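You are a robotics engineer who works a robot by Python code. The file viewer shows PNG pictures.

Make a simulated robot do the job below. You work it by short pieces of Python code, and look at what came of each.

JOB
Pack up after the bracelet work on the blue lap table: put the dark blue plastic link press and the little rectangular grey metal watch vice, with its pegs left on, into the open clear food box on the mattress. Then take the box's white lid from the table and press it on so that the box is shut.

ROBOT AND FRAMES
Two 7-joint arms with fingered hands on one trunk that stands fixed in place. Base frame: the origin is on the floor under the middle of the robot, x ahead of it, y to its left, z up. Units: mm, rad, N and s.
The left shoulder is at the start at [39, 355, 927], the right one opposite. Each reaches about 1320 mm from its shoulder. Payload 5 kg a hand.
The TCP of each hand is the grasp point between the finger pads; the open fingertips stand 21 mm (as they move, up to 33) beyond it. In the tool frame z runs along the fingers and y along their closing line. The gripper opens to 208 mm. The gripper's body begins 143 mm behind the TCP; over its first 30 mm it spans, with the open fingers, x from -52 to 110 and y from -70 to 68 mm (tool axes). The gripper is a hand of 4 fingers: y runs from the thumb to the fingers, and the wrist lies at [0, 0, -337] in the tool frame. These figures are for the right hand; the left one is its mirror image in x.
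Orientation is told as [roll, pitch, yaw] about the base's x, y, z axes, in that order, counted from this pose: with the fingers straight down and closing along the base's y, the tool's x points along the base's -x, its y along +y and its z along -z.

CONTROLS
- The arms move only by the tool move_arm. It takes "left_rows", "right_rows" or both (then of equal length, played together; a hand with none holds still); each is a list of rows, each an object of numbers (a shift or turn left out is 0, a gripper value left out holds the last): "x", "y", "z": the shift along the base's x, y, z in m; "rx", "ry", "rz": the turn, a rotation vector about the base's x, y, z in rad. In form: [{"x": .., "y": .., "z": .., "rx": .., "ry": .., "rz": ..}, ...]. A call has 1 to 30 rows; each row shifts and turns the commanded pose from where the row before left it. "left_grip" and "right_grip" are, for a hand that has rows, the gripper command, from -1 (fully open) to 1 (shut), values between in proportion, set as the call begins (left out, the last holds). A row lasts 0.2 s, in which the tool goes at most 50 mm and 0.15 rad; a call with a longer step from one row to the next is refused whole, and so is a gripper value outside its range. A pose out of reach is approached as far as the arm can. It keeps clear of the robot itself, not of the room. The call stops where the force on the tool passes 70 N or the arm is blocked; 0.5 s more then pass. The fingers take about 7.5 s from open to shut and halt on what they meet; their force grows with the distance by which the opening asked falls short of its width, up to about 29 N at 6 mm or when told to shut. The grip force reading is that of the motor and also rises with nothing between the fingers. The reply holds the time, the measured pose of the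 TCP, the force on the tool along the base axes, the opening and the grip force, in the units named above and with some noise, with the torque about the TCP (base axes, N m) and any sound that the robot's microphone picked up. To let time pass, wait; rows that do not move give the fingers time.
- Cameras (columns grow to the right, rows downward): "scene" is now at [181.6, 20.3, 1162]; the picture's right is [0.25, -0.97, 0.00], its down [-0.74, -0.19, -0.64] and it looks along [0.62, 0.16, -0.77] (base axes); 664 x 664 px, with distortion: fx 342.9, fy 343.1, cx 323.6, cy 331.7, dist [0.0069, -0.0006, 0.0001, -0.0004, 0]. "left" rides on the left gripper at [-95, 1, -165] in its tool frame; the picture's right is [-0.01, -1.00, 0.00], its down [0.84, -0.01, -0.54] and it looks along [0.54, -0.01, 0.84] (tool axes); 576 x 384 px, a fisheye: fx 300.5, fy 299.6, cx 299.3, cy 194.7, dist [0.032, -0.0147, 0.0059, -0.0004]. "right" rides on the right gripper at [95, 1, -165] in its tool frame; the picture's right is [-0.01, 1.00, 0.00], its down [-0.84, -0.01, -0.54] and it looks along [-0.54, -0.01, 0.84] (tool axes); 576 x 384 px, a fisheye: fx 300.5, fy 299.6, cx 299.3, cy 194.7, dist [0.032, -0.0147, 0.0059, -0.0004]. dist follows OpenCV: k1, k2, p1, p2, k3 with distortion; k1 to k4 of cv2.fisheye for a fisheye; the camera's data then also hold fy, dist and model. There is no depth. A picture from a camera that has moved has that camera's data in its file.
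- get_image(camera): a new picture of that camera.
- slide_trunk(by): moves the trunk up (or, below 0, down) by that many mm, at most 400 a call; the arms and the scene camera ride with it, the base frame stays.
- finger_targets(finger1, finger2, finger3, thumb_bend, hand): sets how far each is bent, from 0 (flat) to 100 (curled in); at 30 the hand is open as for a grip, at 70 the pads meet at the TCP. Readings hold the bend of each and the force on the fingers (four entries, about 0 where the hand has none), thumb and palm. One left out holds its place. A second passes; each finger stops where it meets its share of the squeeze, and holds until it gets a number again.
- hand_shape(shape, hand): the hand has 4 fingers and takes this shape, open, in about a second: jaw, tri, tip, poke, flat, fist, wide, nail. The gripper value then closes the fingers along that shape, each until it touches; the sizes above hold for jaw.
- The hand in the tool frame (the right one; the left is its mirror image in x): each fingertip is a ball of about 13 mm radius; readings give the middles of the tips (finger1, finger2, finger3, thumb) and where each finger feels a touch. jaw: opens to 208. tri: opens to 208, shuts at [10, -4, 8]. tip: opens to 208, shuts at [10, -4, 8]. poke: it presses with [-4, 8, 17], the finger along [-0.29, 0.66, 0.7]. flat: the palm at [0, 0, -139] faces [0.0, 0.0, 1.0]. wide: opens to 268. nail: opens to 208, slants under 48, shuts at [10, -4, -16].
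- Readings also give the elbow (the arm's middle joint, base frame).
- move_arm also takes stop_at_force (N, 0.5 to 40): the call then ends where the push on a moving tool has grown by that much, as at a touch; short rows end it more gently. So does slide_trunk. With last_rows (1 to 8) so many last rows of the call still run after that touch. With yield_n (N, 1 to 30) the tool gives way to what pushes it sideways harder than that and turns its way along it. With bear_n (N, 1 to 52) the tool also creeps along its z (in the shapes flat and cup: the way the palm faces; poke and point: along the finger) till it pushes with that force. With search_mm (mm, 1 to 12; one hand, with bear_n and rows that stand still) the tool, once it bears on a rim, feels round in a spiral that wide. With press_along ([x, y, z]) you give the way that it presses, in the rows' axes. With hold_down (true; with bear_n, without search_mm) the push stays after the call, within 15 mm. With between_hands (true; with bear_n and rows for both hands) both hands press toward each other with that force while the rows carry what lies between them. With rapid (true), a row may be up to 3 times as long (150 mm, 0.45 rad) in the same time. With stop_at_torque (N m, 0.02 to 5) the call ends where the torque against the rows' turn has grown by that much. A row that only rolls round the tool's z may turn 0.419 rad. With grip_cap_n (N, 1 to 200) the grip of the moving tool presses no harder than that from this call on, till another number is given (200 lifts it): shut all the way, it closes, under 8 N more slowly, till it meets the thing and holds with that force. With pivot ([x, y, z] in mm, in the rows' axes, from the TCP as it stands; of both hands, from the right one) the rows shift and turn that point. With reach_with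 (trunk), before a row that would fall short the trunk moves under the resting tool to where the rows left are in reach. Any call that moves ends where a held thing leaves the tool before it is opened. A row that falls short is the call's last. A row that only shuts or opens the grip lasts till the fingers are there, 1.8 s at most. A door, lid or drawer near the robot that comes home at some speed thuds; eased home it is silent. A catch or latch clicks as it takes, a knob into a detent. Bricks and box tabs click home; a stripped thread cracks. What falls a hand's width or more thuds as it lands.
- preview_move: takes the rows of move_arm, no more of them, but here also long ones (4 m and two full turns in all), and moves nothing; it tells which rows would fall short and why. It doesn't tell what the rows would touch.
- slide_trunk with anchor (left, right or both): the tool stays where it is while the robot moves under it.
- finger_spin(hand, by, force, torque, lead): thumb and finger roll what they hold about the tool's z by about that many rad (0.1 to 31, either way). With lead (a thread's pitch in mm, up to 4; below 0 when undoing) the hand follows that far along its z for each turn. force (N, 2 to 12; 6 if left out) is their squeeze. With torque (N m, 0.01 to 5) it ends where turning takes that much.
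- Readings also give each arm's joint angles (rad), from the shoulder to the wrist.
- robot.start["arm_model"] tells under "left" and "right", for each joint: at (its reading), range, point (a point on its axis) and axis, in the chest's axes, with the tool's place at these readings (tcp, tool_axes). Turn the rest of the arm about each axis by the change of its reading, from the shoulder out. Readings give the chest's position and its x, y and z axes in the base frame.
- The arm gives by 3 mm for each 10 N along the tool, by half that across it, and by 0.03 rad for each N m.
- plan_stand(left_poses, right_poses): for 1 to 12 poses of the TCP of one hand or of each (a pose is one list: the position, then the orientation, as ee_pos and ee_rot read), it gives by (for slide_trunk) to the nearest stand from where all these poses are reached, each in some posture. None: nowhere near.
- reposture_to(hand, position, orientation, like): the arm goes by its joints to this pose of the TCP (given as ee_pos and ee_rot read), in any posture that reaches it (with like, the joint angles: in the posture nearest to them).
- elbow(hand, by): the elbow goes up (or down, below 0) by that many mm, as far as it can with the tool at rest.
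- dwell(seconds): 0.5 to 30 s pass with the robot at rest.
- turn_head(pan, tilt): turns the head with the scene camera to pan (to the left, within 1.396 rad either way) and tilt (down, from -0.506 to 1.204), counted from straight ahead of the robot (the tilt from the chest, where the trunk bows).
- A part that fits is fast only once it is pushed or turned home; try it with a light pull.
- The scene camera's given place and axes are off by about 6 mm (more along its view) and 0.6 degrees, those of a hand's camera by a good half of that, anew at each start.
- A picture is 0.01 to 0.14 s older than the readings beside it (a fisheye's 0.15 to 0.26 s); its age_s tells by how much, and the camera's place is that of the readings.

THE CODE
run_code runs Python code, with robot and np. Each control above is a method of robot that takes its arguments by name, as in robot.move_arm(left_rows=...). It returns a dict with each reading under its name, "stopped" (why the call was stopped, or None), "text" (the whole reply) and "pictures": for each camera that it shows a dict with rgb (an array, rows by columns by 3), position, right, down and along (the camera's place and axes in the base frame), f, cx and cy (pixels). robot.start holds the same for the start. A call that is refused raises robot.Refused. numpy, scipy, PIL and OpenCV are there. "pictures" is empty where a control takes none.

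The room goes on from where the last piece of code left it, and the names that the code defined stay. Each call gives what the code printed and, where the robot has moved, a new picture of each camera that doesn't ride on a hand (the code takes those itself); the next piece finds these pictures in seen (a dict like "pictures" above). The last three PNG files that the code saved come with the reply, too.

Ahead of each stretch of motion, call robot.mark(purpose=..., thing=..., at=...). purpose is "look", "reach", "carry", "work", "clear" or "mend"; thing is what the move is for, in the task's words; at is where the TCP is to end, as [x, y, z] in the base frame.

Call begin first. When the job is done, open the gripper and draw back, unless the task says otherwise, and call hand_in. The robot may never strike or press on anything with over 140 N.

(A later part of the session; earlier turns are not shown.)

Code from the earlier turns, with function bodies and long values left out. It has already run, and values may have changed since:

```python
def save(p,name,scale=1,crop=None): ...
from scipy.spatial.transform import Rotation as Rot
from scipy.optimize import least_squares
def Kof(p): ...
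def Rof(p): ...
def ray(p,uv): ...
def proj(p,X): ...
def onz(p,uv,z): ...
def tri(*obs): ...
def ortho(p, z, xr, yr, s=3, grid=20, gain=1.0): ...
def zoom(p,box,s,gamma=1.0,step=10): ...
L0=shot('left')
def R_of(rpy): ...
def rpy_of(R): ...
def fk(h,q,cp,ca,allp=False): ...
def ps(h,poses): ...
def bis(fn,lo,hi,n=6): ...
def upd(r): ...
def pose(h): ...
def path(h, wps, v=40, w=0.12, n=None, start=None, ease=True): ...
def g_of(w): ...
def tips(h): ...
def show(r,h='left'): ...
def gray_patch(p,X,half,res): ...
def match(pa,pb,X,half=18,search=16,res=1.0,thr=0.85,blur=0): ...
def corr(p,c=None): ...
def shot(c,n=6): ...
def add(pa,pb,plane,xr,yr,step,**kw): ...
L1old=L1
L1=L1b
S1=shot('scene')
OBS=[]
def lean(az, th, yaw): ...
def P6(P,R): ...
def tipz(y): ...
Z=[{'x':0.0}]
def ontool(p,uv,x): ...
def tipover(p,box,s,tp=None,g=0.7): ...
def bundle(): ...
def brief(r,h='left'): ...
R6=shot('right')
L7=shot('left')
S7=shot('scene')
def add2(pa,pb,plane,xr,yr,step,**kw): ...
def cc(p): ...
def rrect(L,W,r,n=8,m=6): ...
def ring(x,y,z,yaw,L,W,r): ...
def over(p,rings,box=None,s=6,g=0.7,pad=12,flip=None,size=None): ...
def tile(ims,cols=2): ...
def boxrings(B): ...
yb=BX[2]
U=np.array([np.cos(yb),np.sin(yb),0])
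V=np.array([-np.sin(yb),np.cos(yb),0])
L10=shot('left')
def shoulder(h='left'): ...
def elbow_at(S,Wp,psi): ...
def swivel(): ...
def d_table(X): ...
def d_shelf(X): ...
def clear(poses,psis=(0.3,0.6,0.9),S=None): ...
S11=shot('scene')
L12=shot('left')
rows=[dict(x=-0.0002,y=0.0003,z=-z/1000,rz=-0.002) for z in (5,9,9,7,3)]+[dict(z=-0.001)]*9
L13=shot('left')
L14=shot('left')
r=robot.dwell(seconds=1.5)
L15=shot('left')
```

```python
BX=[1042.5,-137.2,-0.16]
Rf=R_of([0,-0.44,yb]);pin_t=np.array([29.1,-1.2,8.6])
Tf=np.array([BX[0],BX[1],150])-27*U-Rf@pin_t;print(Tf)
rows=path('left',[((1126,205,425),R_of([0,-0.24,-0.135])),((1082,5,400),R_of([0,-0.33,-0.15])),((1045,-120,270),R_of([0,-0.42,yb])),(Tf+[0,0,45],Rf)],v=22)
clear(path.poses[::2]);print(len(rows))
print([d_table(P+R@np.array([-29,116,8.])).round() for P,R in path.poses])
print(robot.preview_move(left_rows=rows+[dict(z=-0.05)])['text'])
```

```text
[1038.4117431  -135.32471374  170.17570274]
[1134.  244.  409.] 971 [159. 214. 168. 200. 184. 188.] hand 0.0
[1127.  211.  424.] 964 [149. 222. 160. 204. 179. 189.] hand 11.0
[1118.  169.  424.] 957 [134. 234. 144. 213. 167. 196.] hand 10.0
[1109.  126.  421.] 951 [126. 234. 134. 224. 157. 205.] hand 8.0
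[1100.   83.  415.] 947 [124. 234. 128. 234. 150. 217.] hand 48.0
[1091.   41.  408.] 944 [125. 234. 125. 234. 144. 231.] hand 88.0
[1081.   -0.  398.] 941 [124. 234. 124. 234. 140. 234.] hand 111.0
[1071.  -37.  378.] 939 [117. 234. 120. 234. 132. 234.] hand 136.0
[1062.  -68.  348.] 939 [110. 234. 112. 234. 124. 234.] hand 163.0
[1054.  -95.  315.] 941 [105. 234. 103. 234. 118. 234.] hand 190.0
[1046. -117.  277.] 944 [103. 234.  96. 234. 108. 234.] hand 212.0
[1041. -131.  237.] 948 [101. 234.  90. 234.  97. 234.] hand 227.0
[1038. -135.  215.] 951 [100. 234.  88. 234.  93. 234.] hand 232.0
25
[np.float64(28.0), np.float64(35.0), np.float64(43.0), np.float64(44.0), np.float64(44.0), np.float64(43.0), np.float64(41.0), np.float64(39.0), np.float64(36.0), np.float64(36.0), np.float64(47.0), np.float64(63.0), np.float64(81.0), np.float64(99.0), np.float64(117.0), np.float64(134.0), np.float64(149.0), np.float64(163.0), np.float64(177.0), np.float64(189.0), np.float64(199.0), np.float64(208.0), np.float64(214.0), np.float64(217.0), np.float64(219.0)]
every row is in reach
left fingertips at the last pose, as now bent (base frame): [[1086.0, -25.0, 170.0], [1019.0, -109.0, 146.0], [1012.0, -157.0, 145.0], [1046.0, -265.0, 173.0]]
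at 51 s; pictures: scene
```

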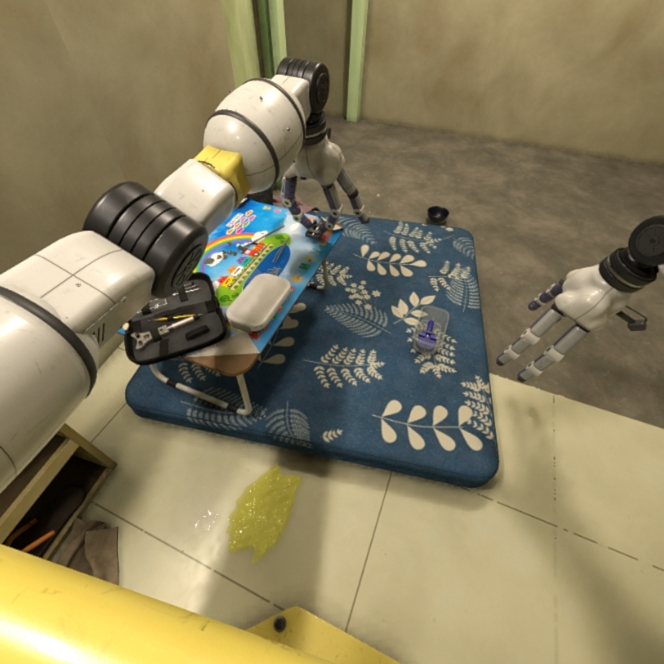

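```python
# rigid alignment of the vice's top face between the picture on the table (L12) and now (L15)
from scipy.ndimage import map_coordinates, gaussian_filter
def samp(p,X,g=None):
    u=proj(p,X);return map_coordinates(g,[u[:,1],u[:,0]],order=3)
yv=-0.135;Rz=Rot.from_euler('z',yv).as_matrix();vc=np.array([1109.8,253.7,369.0])
A,B=np.meshgrid(np.arange(-30,30,0.5),np.arange(-20.5,20.6,0.5),indexing='ij')
m=((A<-22.5)&((abs(B)>12)|(A<-27)))|((A>6)&(A<17)&(abs(B)>12))
loc=np.c_[A[m],B[m],np.zeros(m.sum())]
ref=samp(cc(L12),loc@Rz.T+vc,gaussian_filter(L12['rgb'].mean(2),0.5))
for Lx in (L13,L14,L15):
    g=gaussian_filter(Lx['rgb'].mean(2),0.8);c=cc(Lx)
    def f(x):
        X=loc@(Rz@Rot.from_rotvec([0,x[4],x[3]]).as_matrix()).T+vc+x[:3]
        return np.r_[samp(c,X,g)*x[5]+x[6]-ref,x[4]*2000]
    best=min((least_squares(f,[dx,dy,dz,0,0,1,0],loss='soft_l1',f_scale=4,x_scale=[1,1,1,.02,.02,.1,5]) for dx,dy,dz in[(0,0,0),(2,-1,6),(3,-1.5,5)]),key=lambda s:s.cost)
    P,R=Lx['tcp'];print(best.x.round(3),round(best.cost),'top centre in tool',(R.T@(vc+best.x[:3]-P)).round(1))
```

```text
[ 0.028  0.592 -0.933 -0.001  0.008  1.112  0.954] 20514 top centre in tool [29.   1.1 19.6]
[-0.27  -2.279  8.755  0.028 -0.     1.226 -1.079] 42773 top centre in tool [31.3 -1.9 21.9]
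[-0.306 -2.269  8.456  0.028 -0.     1.227 -1.35 ] 42620 top centre in tool [31.3 -1.9 21.9]
at 51 s; pictures: none, as the robot has not moved
```

```python
rows=path('left',[((1133,246,424),R_of([0,-0.225,-0.135])),((1120,185,434),R_of([0,-0.25,-0.135])),((1082,5,402),R_of([0,-0.33,-0.15])),((1045,-120,270),R_of([0,-0.42,yb])),(Tf+[0,0,45],Rf)],v=22)
print(len(rows),[p.round() for p,_ in path.poses[:5]])
robot.mark(purpose='carry',thing='grey metal watch vice',at=Tf.round().tolist())
r=robot.move_arm(left_rows=rows+Z*3);brief(r);print(tips('left'))
L16=shot('left');R16=shot('right')
save(tile([over(L16,boxrings(BX),size=900,pad=30),over(R16,boxrings(BX),size=900,pad=40)[::-1,::-1]]),'a.png')
```

```text
26 [array([1135.,  249.,  413.]), array([1132.,  244.,  425.]), array([1128.,  224.,  431.]), array([1124.,  203.,  433.]), array([1119.,  182.,  434.])]
t 57.1 {'ee_pos': [1037.2, -136.4, 213.2], 'ee_rot': [-0.004, -0.441, -0.158], 'contact_force': [-0.4, 1.0, -1.1], 'mean force': [-0.24, 0.06, -0.79], 'moment': [-0.02, -0.03, 0.02], 'gripper_width': 228.4, 'gripper_force': 4.7, 'bend': [30.0, 66.0, 65.0, 30.0], 'finger forces': [0.1, 4.8, 5.1, 0.1, 0.1, 0.0], 'fingertips': [[-29.2, 116.2, 7.9], [28.8, 23.6, 8.2], [29.4, -24.5, 9.1], [-29.4, -126.3, 5.9]], 'touch': [None, [29.3, 19.8, 22.9], [27.4, -22.7, 24.0], None], 'joint angles': [1.395, -0.271, -0.89, 0.675, 0.414, -1.265, 2.187], 'elbow': [533.8, 191.2, 521.8]}
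['trunk travel left (down, up): [-107.0, 514.0]', 'chest position: [75.4, 0.9, 727.6]']
[[1085.1  -26.4  218.1]
 [1018.7 -109.6  193.4]
 [1010.9 -157.1  192.5]
 [1045.9 -265.7  220.9]]
at 57 s; pictures: scene, a.png
```

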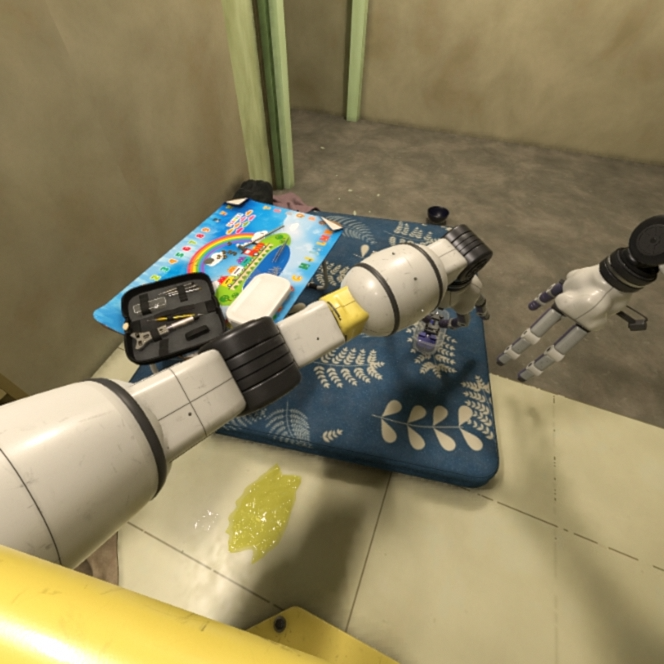

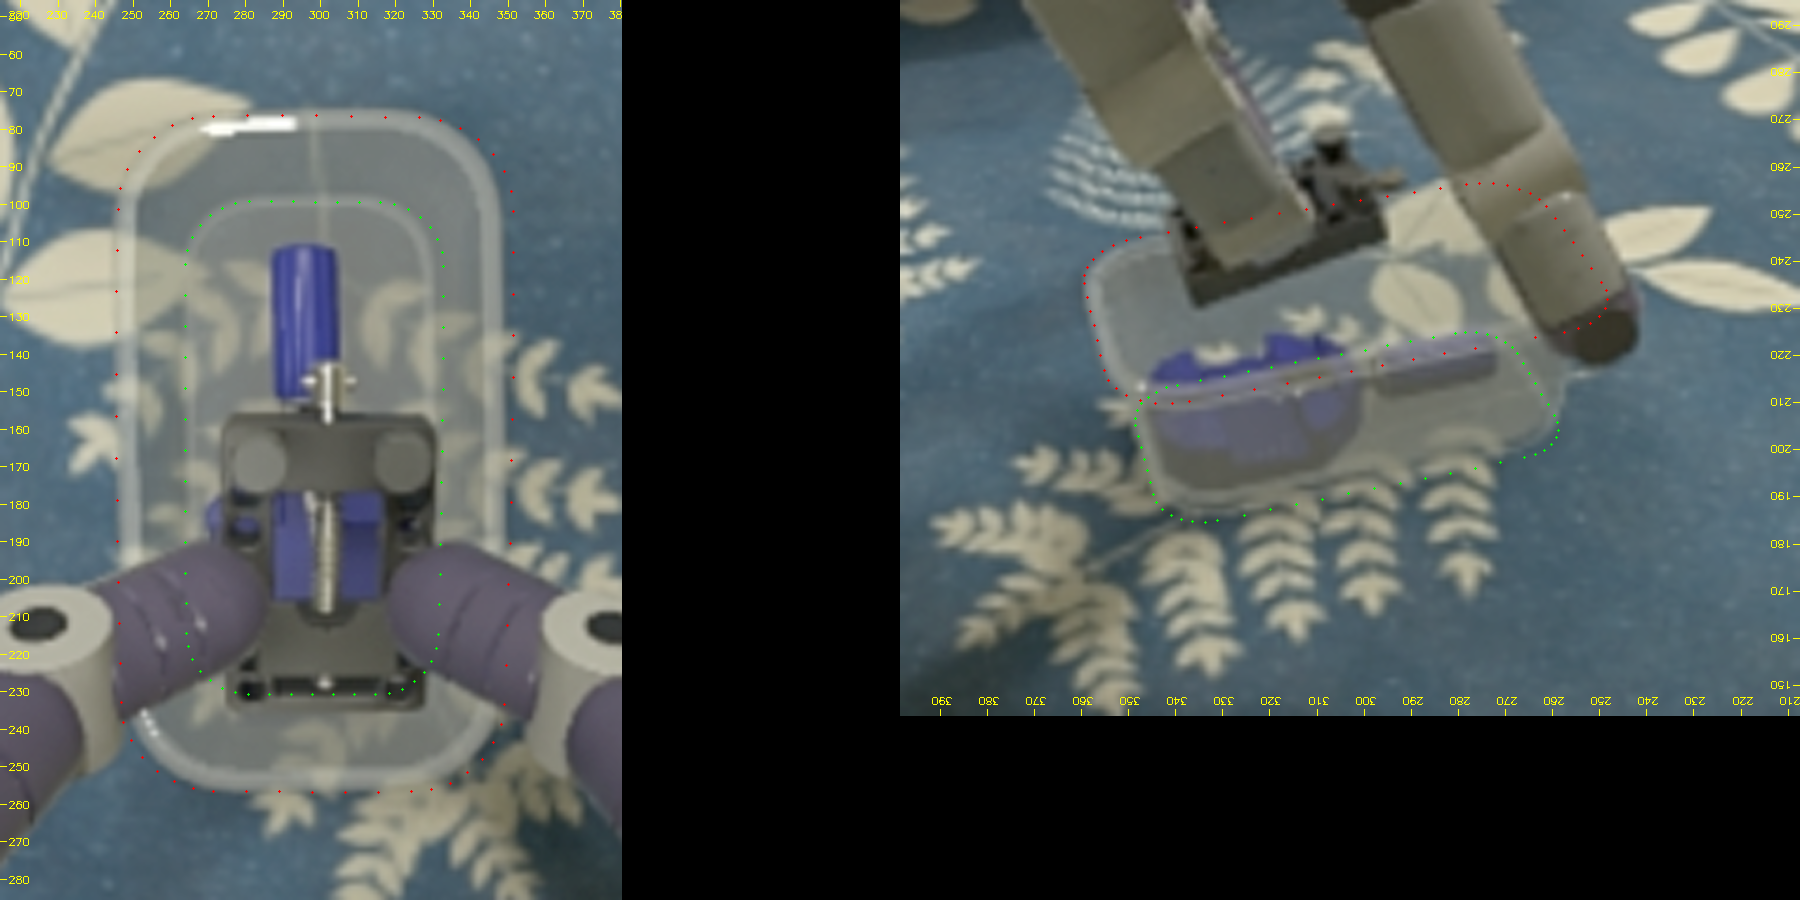

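```python
d=V*2.5+U*1.0
rows=[dict(x=d[0]/5000,y=d[1]/5000,z=-z/1000) for z in (5,9,9,8,4)]+[dict(z=-0.0015)]*7
r=robot.move_arm(left_rows=rows,stop_at_force=2.5);brief(r);print(tips('left'))
L17=shot('left');R17=shot('right')
save(tile([over(L17,boxrings(BX),size=900,pad=30),over(R17,boxrings(BX),size=900,pad=40)[::-1,::-1]]),'a.png')
```

```text
t 60.1 {'ee_pos': [1039.0, -134.3, 175.7], 'ee_rot': [-0.001, -0.446, -0.16], 'contact_force': [-0.4, -0.1, 0.9], 'moment': [0.02, 0.01, -0.01], 'gripper_width': 228.4, 'gripper_force': 6.6, 'bend': [30.0, 66.0, 65.0, 30.0], 'finger forces': [0.0, 6.8, 7.2, 0.0, 0.0, 0.1], 'fingertips': [[-29.2, 116.2, 7.9], [28.8, 23.6, 8.2], [29.4, -24.5, 9.1], [-29.4, -126.3, 5.9]], 'touch': [None, [29.7, 22.0, 21.8], [27.9, -26.1, 22.2], None], 'joint angles': [1.393, -0.276, -0.963, 0.599, 0.459, -1.178, 2.201], 'elbow': [532.5, 187.9, 521.9]}
['trunk travel left (down, up): [-107.0, 514.0]', 'chest position: [75.0, 0.9, 728.6]', "stopped in row 10 (left hand): the force on the tool changed by as much as was asked; the commanded pose now lies on the row's line, as far along as the tool got"]
[[1086.9  -24.3  181.1]
 [1020.6 -107.4  155.9]
 [1012.8 -154.9  154.8]
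 [1047.5 -263.6  183.2]]
at 60 s; pictures: scene, a.png
```

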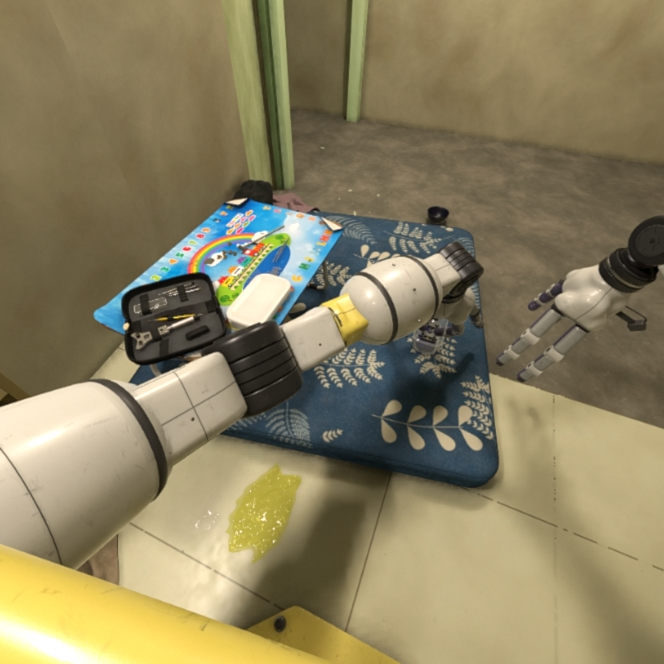

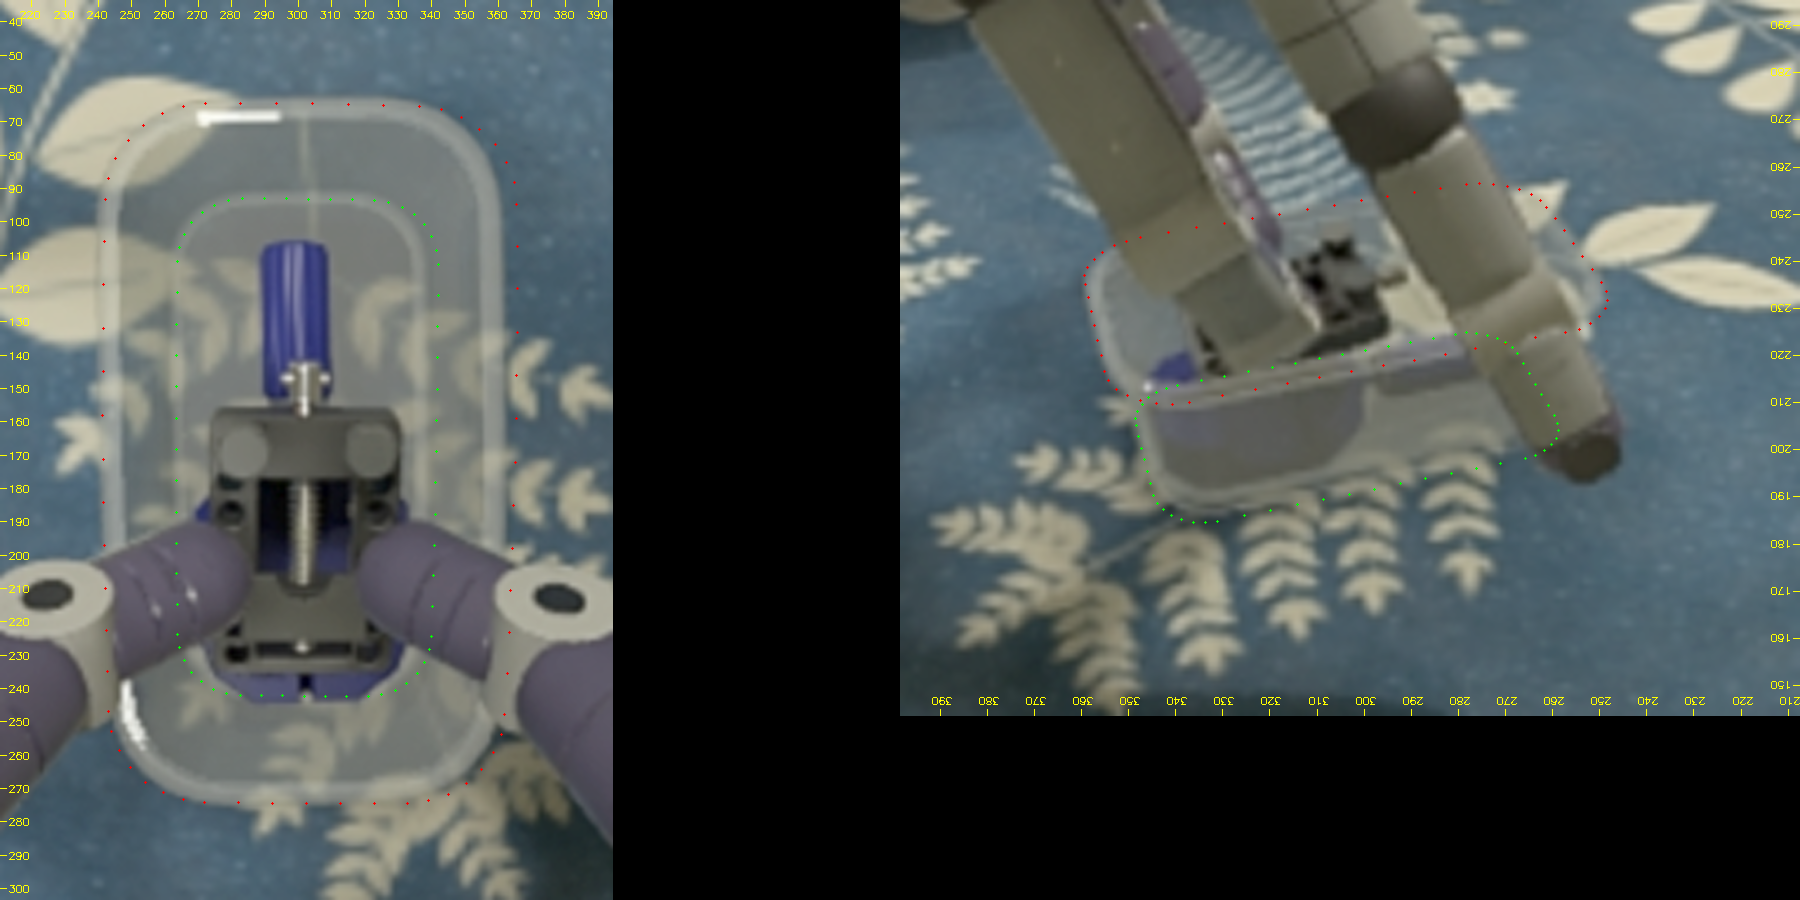

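```python
robot.mark(purpose='clear',thing='grey metal watch vice',at=[1039,-134,178])
r=robot.move_arm(left_rows=[dict(z=0.002)]);upd(r)
r=robot.finger_targets(finger2=64.3,finger3=64,hand='left');brief(r)
r=robot.dwell(seconds=0.6);brief(r)
L18=shot('left');R18=shot('right')
save(tile([over(L18,boxrings(BX),size=900,pad=30),over(R18,boxrings(BX),size=900,pad=40)[::-1,::-1]]),'a.png')
```

```text
t 61.8 {'ee_pos': [1039.7, -132.0, 179.3], 'ee_rot': [-0.001, -0.446, -0.16], 'contact_force': [-0.4, -0.3, -1.1], 'mean force': [-0.26, -0.32, 0.57], 'moment': [0.0, -0.01, -0.01], 'gripper_width': 228.4, 'gripper_force': 0.1, 'bend': [30.0, 66.0, 65.0, 30.0], 'finger forces': [0.0, 0.0, 0.0, 0.0, 0.0, 0.1], 'fingertips': [[-29.2, 116.2, 7.9], [29.4, 22.7, 8.4], [29.4, -24.5, 9.1], [-29.4, -126.3, 5.9]], 'joint angles': [1.391, -0.272, -0.963, 0.611, 0.459, -1.185, 2.203], 'elbow': [534.7, 187.1, 520.8]}
['trunk travel left (down, up): [-107.0, 514.0]', 'chest position: [75.0, 0.9, 728.5]']
t 62.4 {'ee_pos': [1039.7, -132.1, 179.7], 'ee_rot': [-0.001, -0.446, -0.16], 'contact_force': [1.8, 1.6, 1.9], 'mean force': [0.24, 0.59, 0.55], 'moment': [0.02, 0.06, 0.0], 'gripper_width': 228.4, 'gripper_force': 1.0, 'bend': [30.0, 64.0, 65.0, 30.0], 'finger forces': [0.0, 0.5, 1.4, 0.0, 0.0, 0.0], 'fingertips': [[-29.2, 116.2, 7.9], [28.6, 27.1, 9.1], [29.2, -26.9, 8.1], [-29.4, -126.3, 5.9]], 'touch': [None, [35.0, 38.5, 14.4], [33.9, -38.1, 14.8], None], 'joint angles': [1.391, -0.271, -0.963, 0.611, 0.459, -1.185, 2.203], 'elbow': [534.7, 187.1, 520.8]}
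['trunk travel left (down, up): [-107.0, 514.0]', 'chest position: [75.2, -0.5, 729.8]']
at 62 s; pictures: scene, a.png
```

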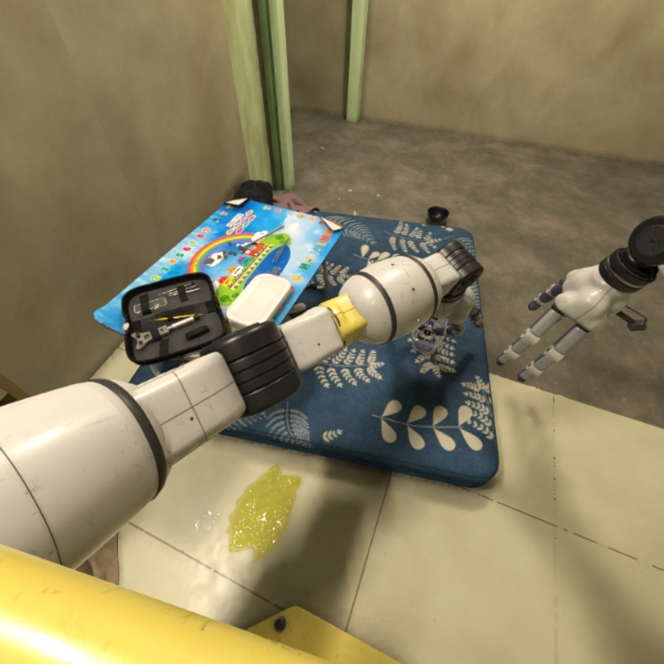

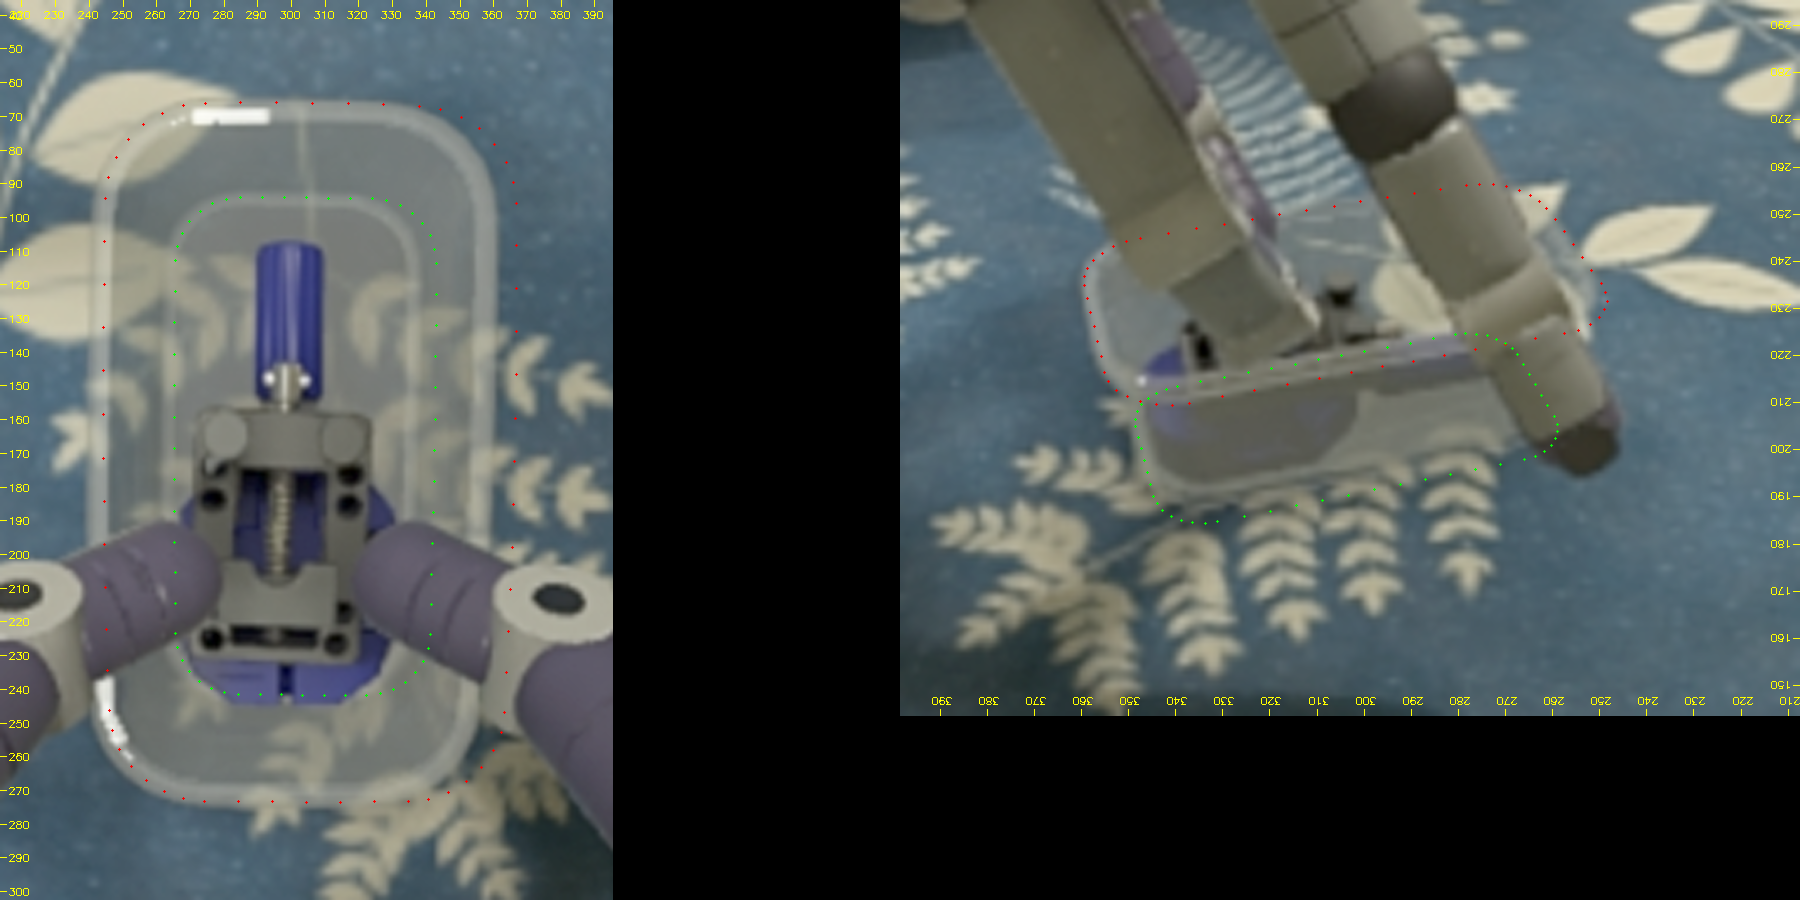

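```python
LD=[796,303,-0.125]
def lidrings(B,z0=359.5): return [ring(B[0],B[1],z0+22,B[2],166,97,25),ring(B[0],B[1],z0,B[2],166,97,25)]
def crop(p,size=800,g=1.0,pad=10):
    A=np.vstack([proj(cc(p),X) for X in lidrings(LD)]);H,W=p['rgb'].shape[:2]
    box=(max(0,int(A[:,0].min()-pad)),max(0,int(A[:,1].min()-pad)),min(W,int(A[:,0].max()+pad)),min(H,int(A[:,1].max()+pad)))
    return zoom(p,box,size/max(box[2]-box[0],box[3]-box[1]),g)
save(tile([crop(S11),crop(S7,g=1.6),crop(L1old),crop(L12,g=0.7)]),'a.png')
save(np.hstack([ortho(cc(p),381,(690,910),(225,375),3,grid=20) for p in (L0,S11,S1,L1)]),'b.png')
```

```text
at 62 s; pictures: a.png, b.png
```

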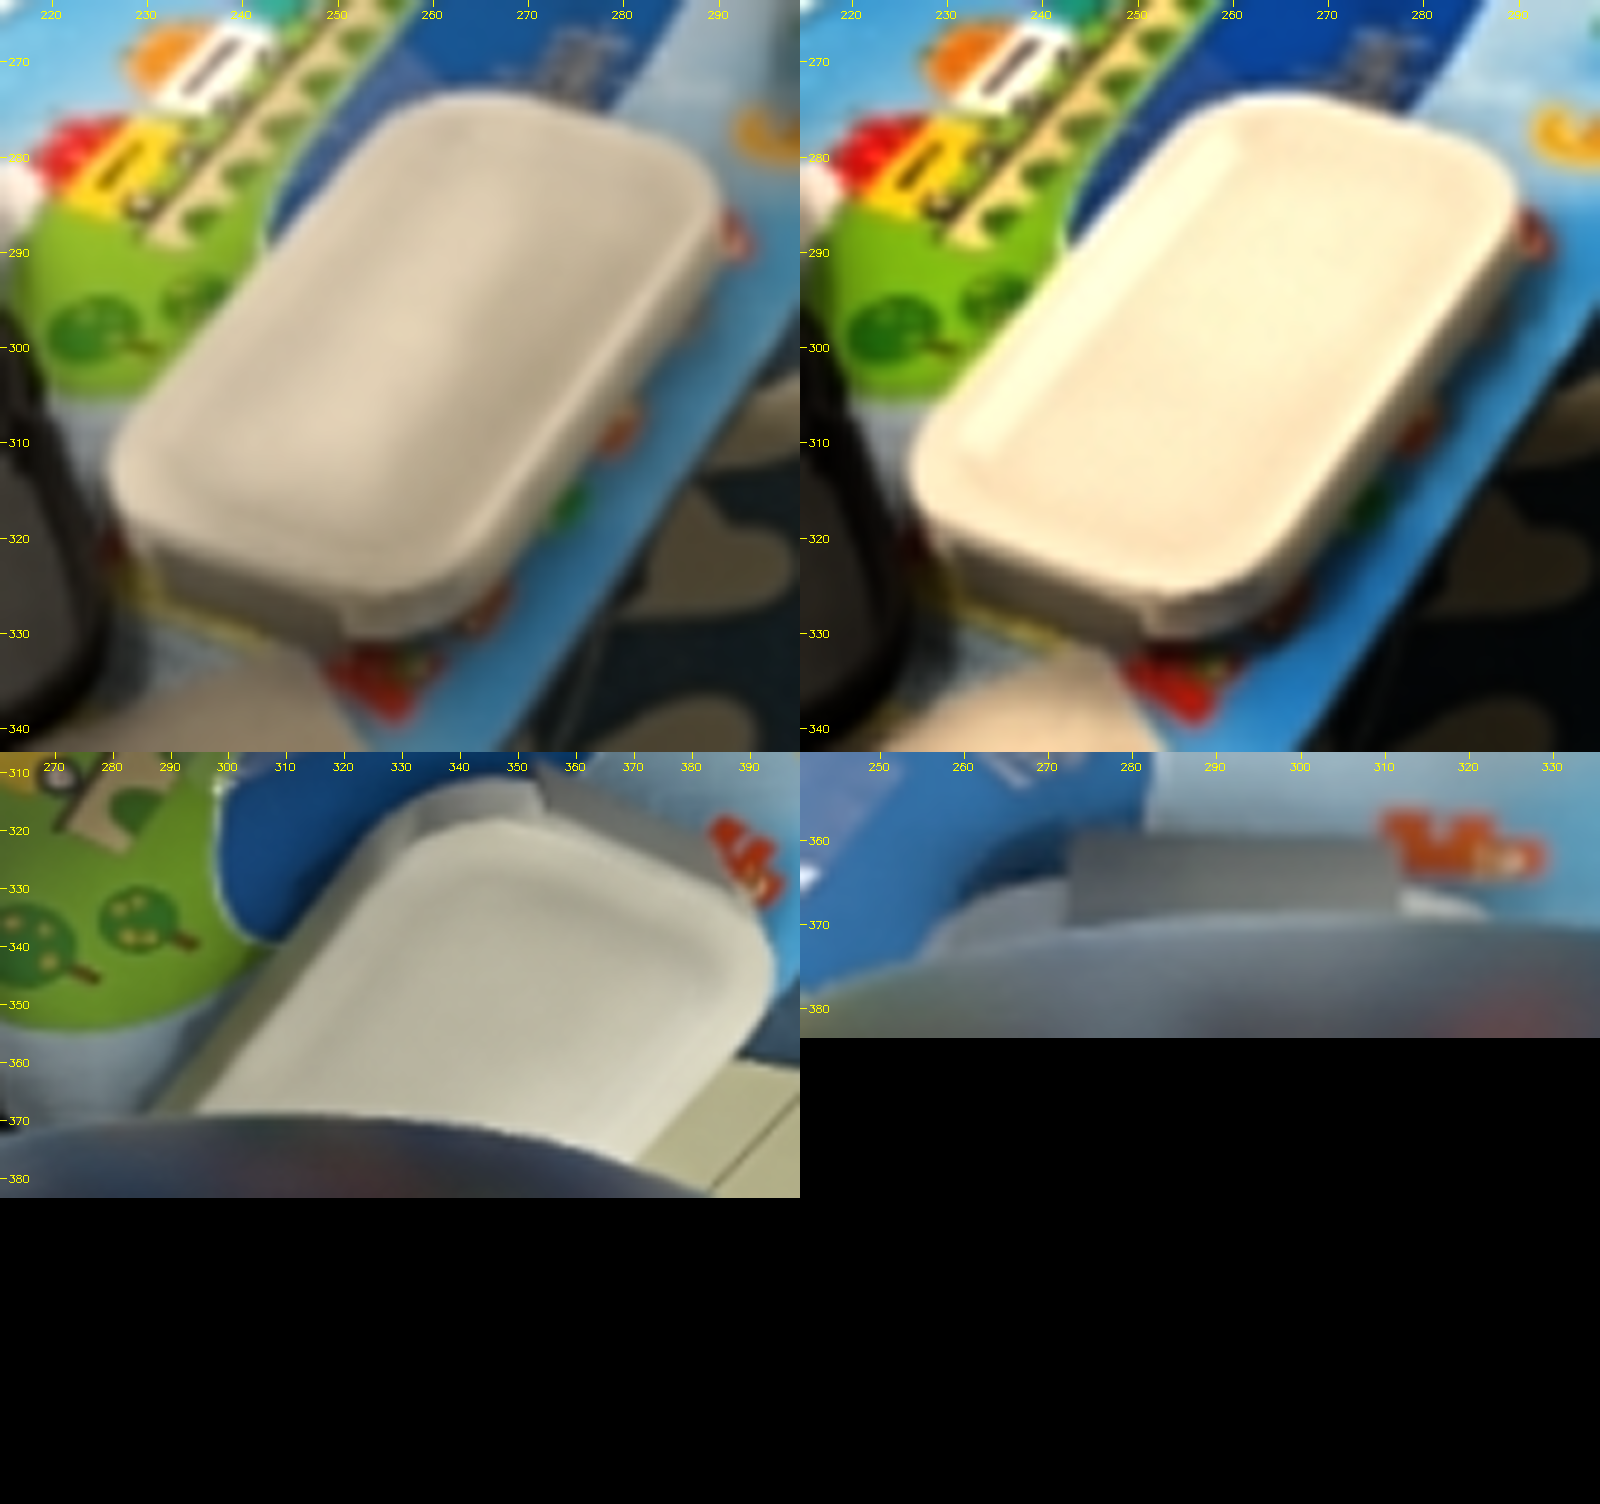

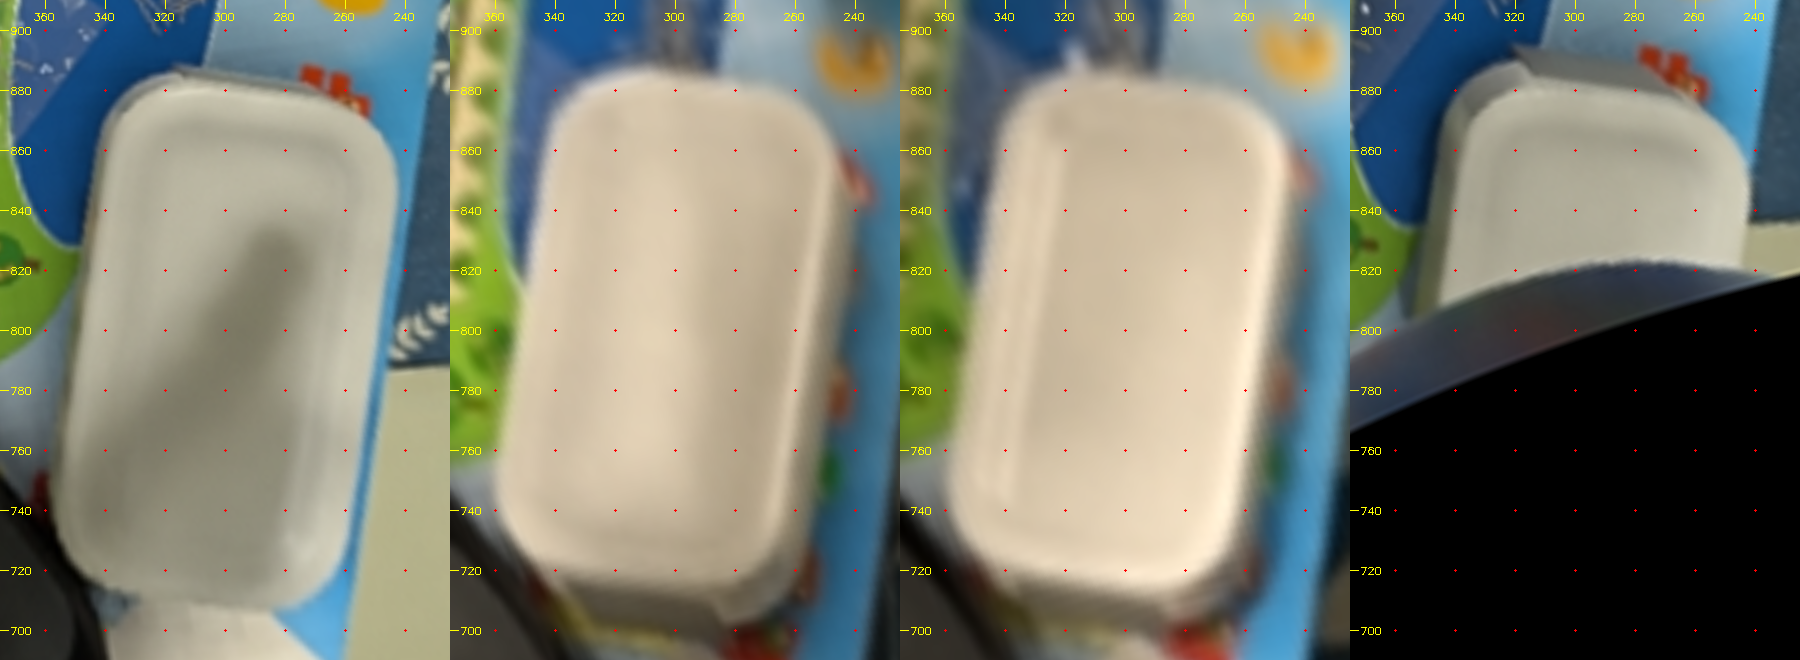

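```python
robot.mark(purpose='clear',thing='grey metal watch vice',at=[1040,-133,225])
r=robot.move_arm(left_rows=[dict(z=z/1000) for z in (6,12,14,10,5)]+Z*4);brief(r)
L19=shot('left',10);R19=shot('right',10);S19=shot('scene')
print([add2(a,b,1,(800,1300),(-350,150),25,res=1.2) for a,b in [(L19,L7),(L19,R6),(L19,R19),(L18,L19),(L16,L19),(L10,L19)]])
bundle()
save(L19,'l.png',2)
```

```text
t 63.2 {'ee_pos': [1039.7, -132.4, 201.7], 'ee_rot': [-0.002, -0.448, -0.16], 'contact_force': [0.6, 0.1, 0.6], 'moment': [-0.04, 0.14, -0.01], 'gripper_width': 228.0, 'gripper_force': 0.0, 'bend': [30.0, 64.0, 64.0, 30.0], 'finger forces': [0.1, 0.0, 0.0, 0.1, 0.0, 0.0], 'fingertips': [[-29.2, 116.2, 7.9], [28.8, 28.1, 9.6], [29.0, -26.3, 9.0], [-29.4, -126.3, 5.9]], 'joint angles': [1.398, -0.257, -0.951, 0.661, 0.457, -1.229, 2.208], 'elbow': [535.7, 196.3, 521.0]}
['trunk travel left (down, up): [-107.0, 514.0]', 'chest position: [75.1, -0.5, 729.9]', 'stopped in row 3 (left hand): the held thing left the tool; the commanded pose is now the measured one']
[1, 64, 18, 84, 68, 2]
scene [ 3.1623 -1.9874 -2.6444  0.0048  0.0059 -0.0039] [0.9238 0.773  0.8099 0.0008 0.0009 0.0008]
left [ 1.6721  1.0566 -2.506  -0.0009 -0.0034  0.0049] [0.2363 0.2203 0.3876 0.0006 0.0005 0.0007]
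right [ 0.2774  2.1558 -3.6193 -0.005   0.      0.0055] [0.5337 0.5012 0.5629 0.0006 0.0008 0.0007]
planes [360.07601332  90.53706633] [0.43984571 0.49692918]
[0.4, 0.14, 0.17, 0.06, 0.06, 0.08, 0.17, 0.26, 0.07, 0.06, 0.06, 0.05, 0.07, 0.04, 0.06, 0.04, 0.06, 0.06, 0.04, 0.12, 0.1, 0.14, 0.05, 0.09, 0.11, 0.16, 0.33, 0.32, 0.08]
at 63 s; pictures: scene, l.png
```

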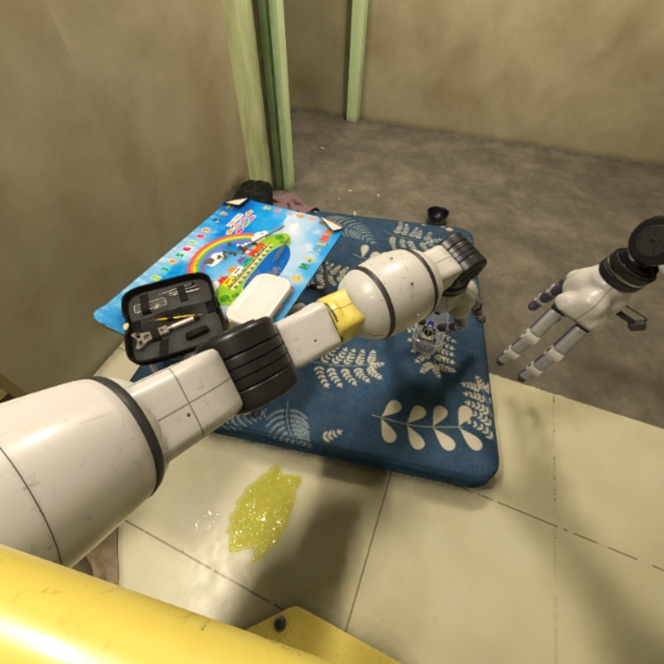

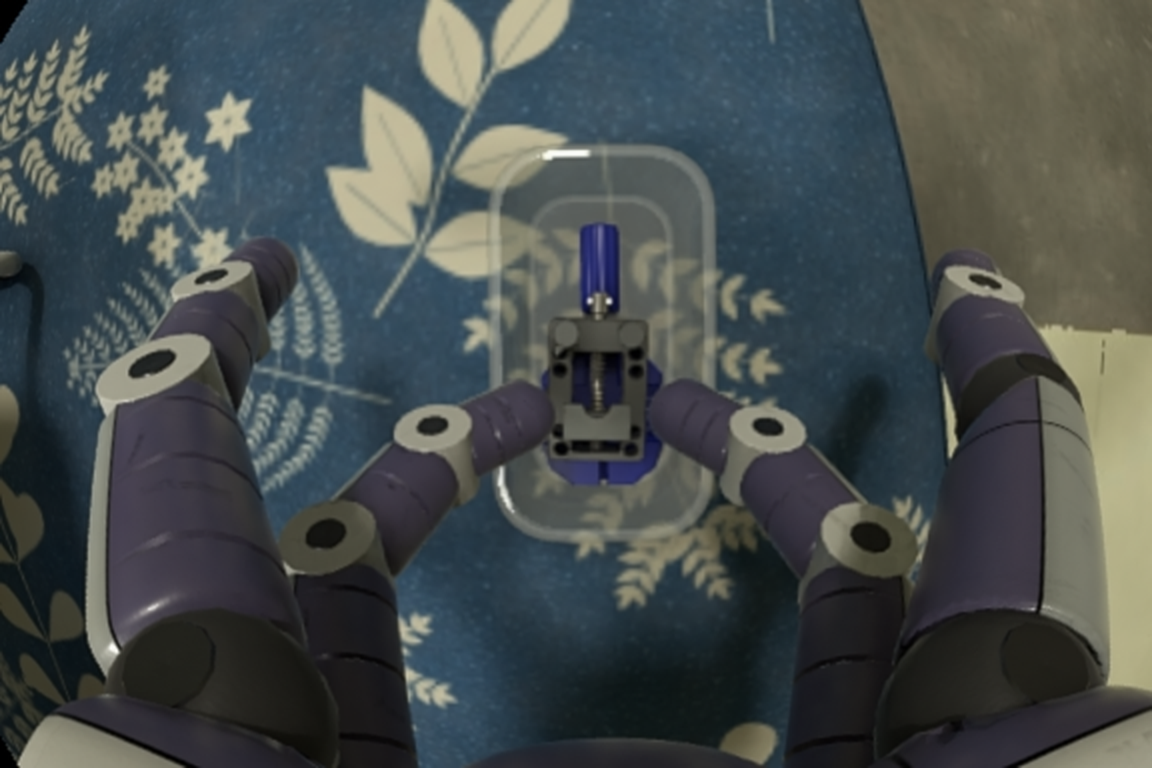

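```python
OBS[:]=[o for o in OBS if o[0] is not L19 and o[2] is not L19]
r=robot.dwell(seconds=0.6);brief(r)
L19=shot('left',10);R19=shot('right',10);S19=shot('scene')
bundle()
print([add2(a,b,1,(800,1300),(-350,150),25,res=1.2) for a,b in [(L19,L7),(L19,R6),(L19,R19),(L18,L19),(L16,L19),(L10,L19)]])
bundle();print(L19['dv'],R19['dv'])
def edgefit(p,x0,z,free_z=False,sign=-1,w=3.0,mask=None,it=3,chan=None,thr=2.0):
    # x0=[x,y,yaw,L,W,r]; finds strongest outward falling edge
    c=cc(p);g=gaussian_filter((p['rgb'][:,:,0] if chan is None else chan).astype(float),0.6);x=np.array(x0,float)
    for k in range(it):
        X=ring(x[0],x[1],z,*x[2:]);_,n=rrect(*x[3:]);cz,sz=np.cos(x[2]),np.sin(x[2]);N=np.c_[cz*n[:,0]-sz*n[:,1],sz*n[:,0]+cz*n[:,1],0*n[:,0]]
        t=np.arange(-w,w+.01,0.1);E=[]
        for Xi,Ni in zip(X,N):
            if mask is not None and not mask(proj(c,Xi)): continue
            v=np.gradient(samp(c,Xi+t[:,None]*Ni,g),0.1)*sign;j=v.argmax()
            if v[j]>thr and 0<j<len(t)-1: E.append(Xi+t[j]*Ni)
        E=np.array(E)
        def sd(x):
            cz,sz=np.cos(x[2]),np.sin(x[2]);d=E[:,:2]-x[:2];q=np.abs(np.c_[cz*d[:,0]+sz*d[:,1],-sz*d[:,0]+cz*d[:,1]])-[x[3]/2-x[5],x[4]/2-x[5]]
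            return np.linalg.norm(np.maximum(q,0),axis=1)+np.minimum(q.max(1),0)-x[5]
        x=least_squares(sd,x,loss='cauchy',f_scale=0.3).x;w=max(1.5,w*0.6)
    print(x.round(3),len(E),'med',np.median(abs(sd(x))).round(2));return x
bf=edgefit(L19,[1043,-133.5,-0.17,160.5,90,24],148.5)
BX=list(bf[:3])
def boxrings(B): return [ring(B[0],B[1],148.5,B[2],*bf[3:]),ring(B[0],B[1],89,B[2],142,71,16)]
save(tile([over(L19,boxrings(BX),size=900,pad=20),over(R19,boxrings(BX),size=900,pad=20)[::-1,::-1]]),'a.png')
```

```text
t 63.8 {'ee_pos': [1039.7, -132.3, 201.3], 'ee_rot': [-0.001, -0.446, -0.16], 'contact_force': [-0.2, 0.0, -0.3], 'mean force': [0.1, -0.25, 0.13], 'moment': [0.01, -0.03, -0.02], 'gripper_width': 228.0, 'gripper_force': 0.1, 'bend': [30.0, 64.0, 64.0, 30.0], 'finger forces': [0.0, 0.0, 0.0, 0.0, 0.0, 0.0], 'fingertips': [[-29.2, 116.2, 7.9], [29.2, 28.1, 8.1], [29.1, -28.0, 7.9], [-29.4, -126.3, 5.9]], 'joint angles': [1.398, -0.258, -0.951, 0.66, 0.457, -1.229, 2.206], 'elbow': [538.0, 194.3, 521.4]}
['trunk travel left (down, up): [-107.0, 514.0]', 'chest position: [75.2, -0.5, 729.7]']
scene [ 3.0725 -1.4493 -4.1163  0.0044  0.0057 -0.0031] [0.9692 0.7973 0.9204 0.0008 0.0009 0.0009]
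left [ 1.7145  0.9273 -2.7317 -0.0015 -0.0038  0.0051] [0.2394 0.2249 0.4065 0.0006 0.0006 0.0008]
right [ 0.5562  0.7887 -3.6502 -0.005  -0.0004  0.0058] [0.6249 0.5901 0.6355 0.0007 0.0008 0.0008]
planes [359.4735873   88.93241482] [0.4747066  0.60569977]
[0.38, 0.14, 0.19, 0.07, 0.06, 0.08, 0.17, 0.28, 0.07, 0.06, 0.06, 0.04, 0.07, 0.05, 0.06, 0.04, 0.06, 0.06, 0.04, 0.11, 0.1, 0.13, 0.05, 0.08]
[15, 65, 22, 92, 113, 14]
scene [ 3.8473 -1.5146 -3.7702  0.0044  0.0051 -0.0038] [0.9217 0.7702 0.8077 0.0008 0.0009 0.0008]
left [ 1.7604  1.0576 -2.6677 -0.0013 -0.0039  0.0044] [0.2347 0.2184 0.3837 0.0006 0.0005 0.0007]
right [-0.0925  1.1009 -3.2887 -0.0052  0.0003  0.0051] [0.5315 0.4963 0.558  0.0006 0.0008 0.0007]
planes [359.49596251  88.96934357] [0.43673626 0.49088444]
[0.38, 0.14, 0.18, 0.07, 0.06, 0.08, 0.17, 0.28, 0.07, 0.06, 0.06, 0.04, 0.07, 0.05, 0.06, 0.04, 0.06, 0.06, 0.05, 0.11, 0.1, 0.13, 0.05, 0.08, 0.03, 0.07, 0.1, 0.18, 0.14, 0.07]
[ 0.87327342  0.77609244 -0.78718616 -0.0007804   0.00043221  0.0008541 ] [-0.11237452  0.0847551   0.04583699 -0.00032034  0.00038826 -0.00030946]
[1041.842 -134.59    -0.15   161.977   89.383   25.141] 48 med 0.13
at 64 s; pictures: scene, a.png
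```

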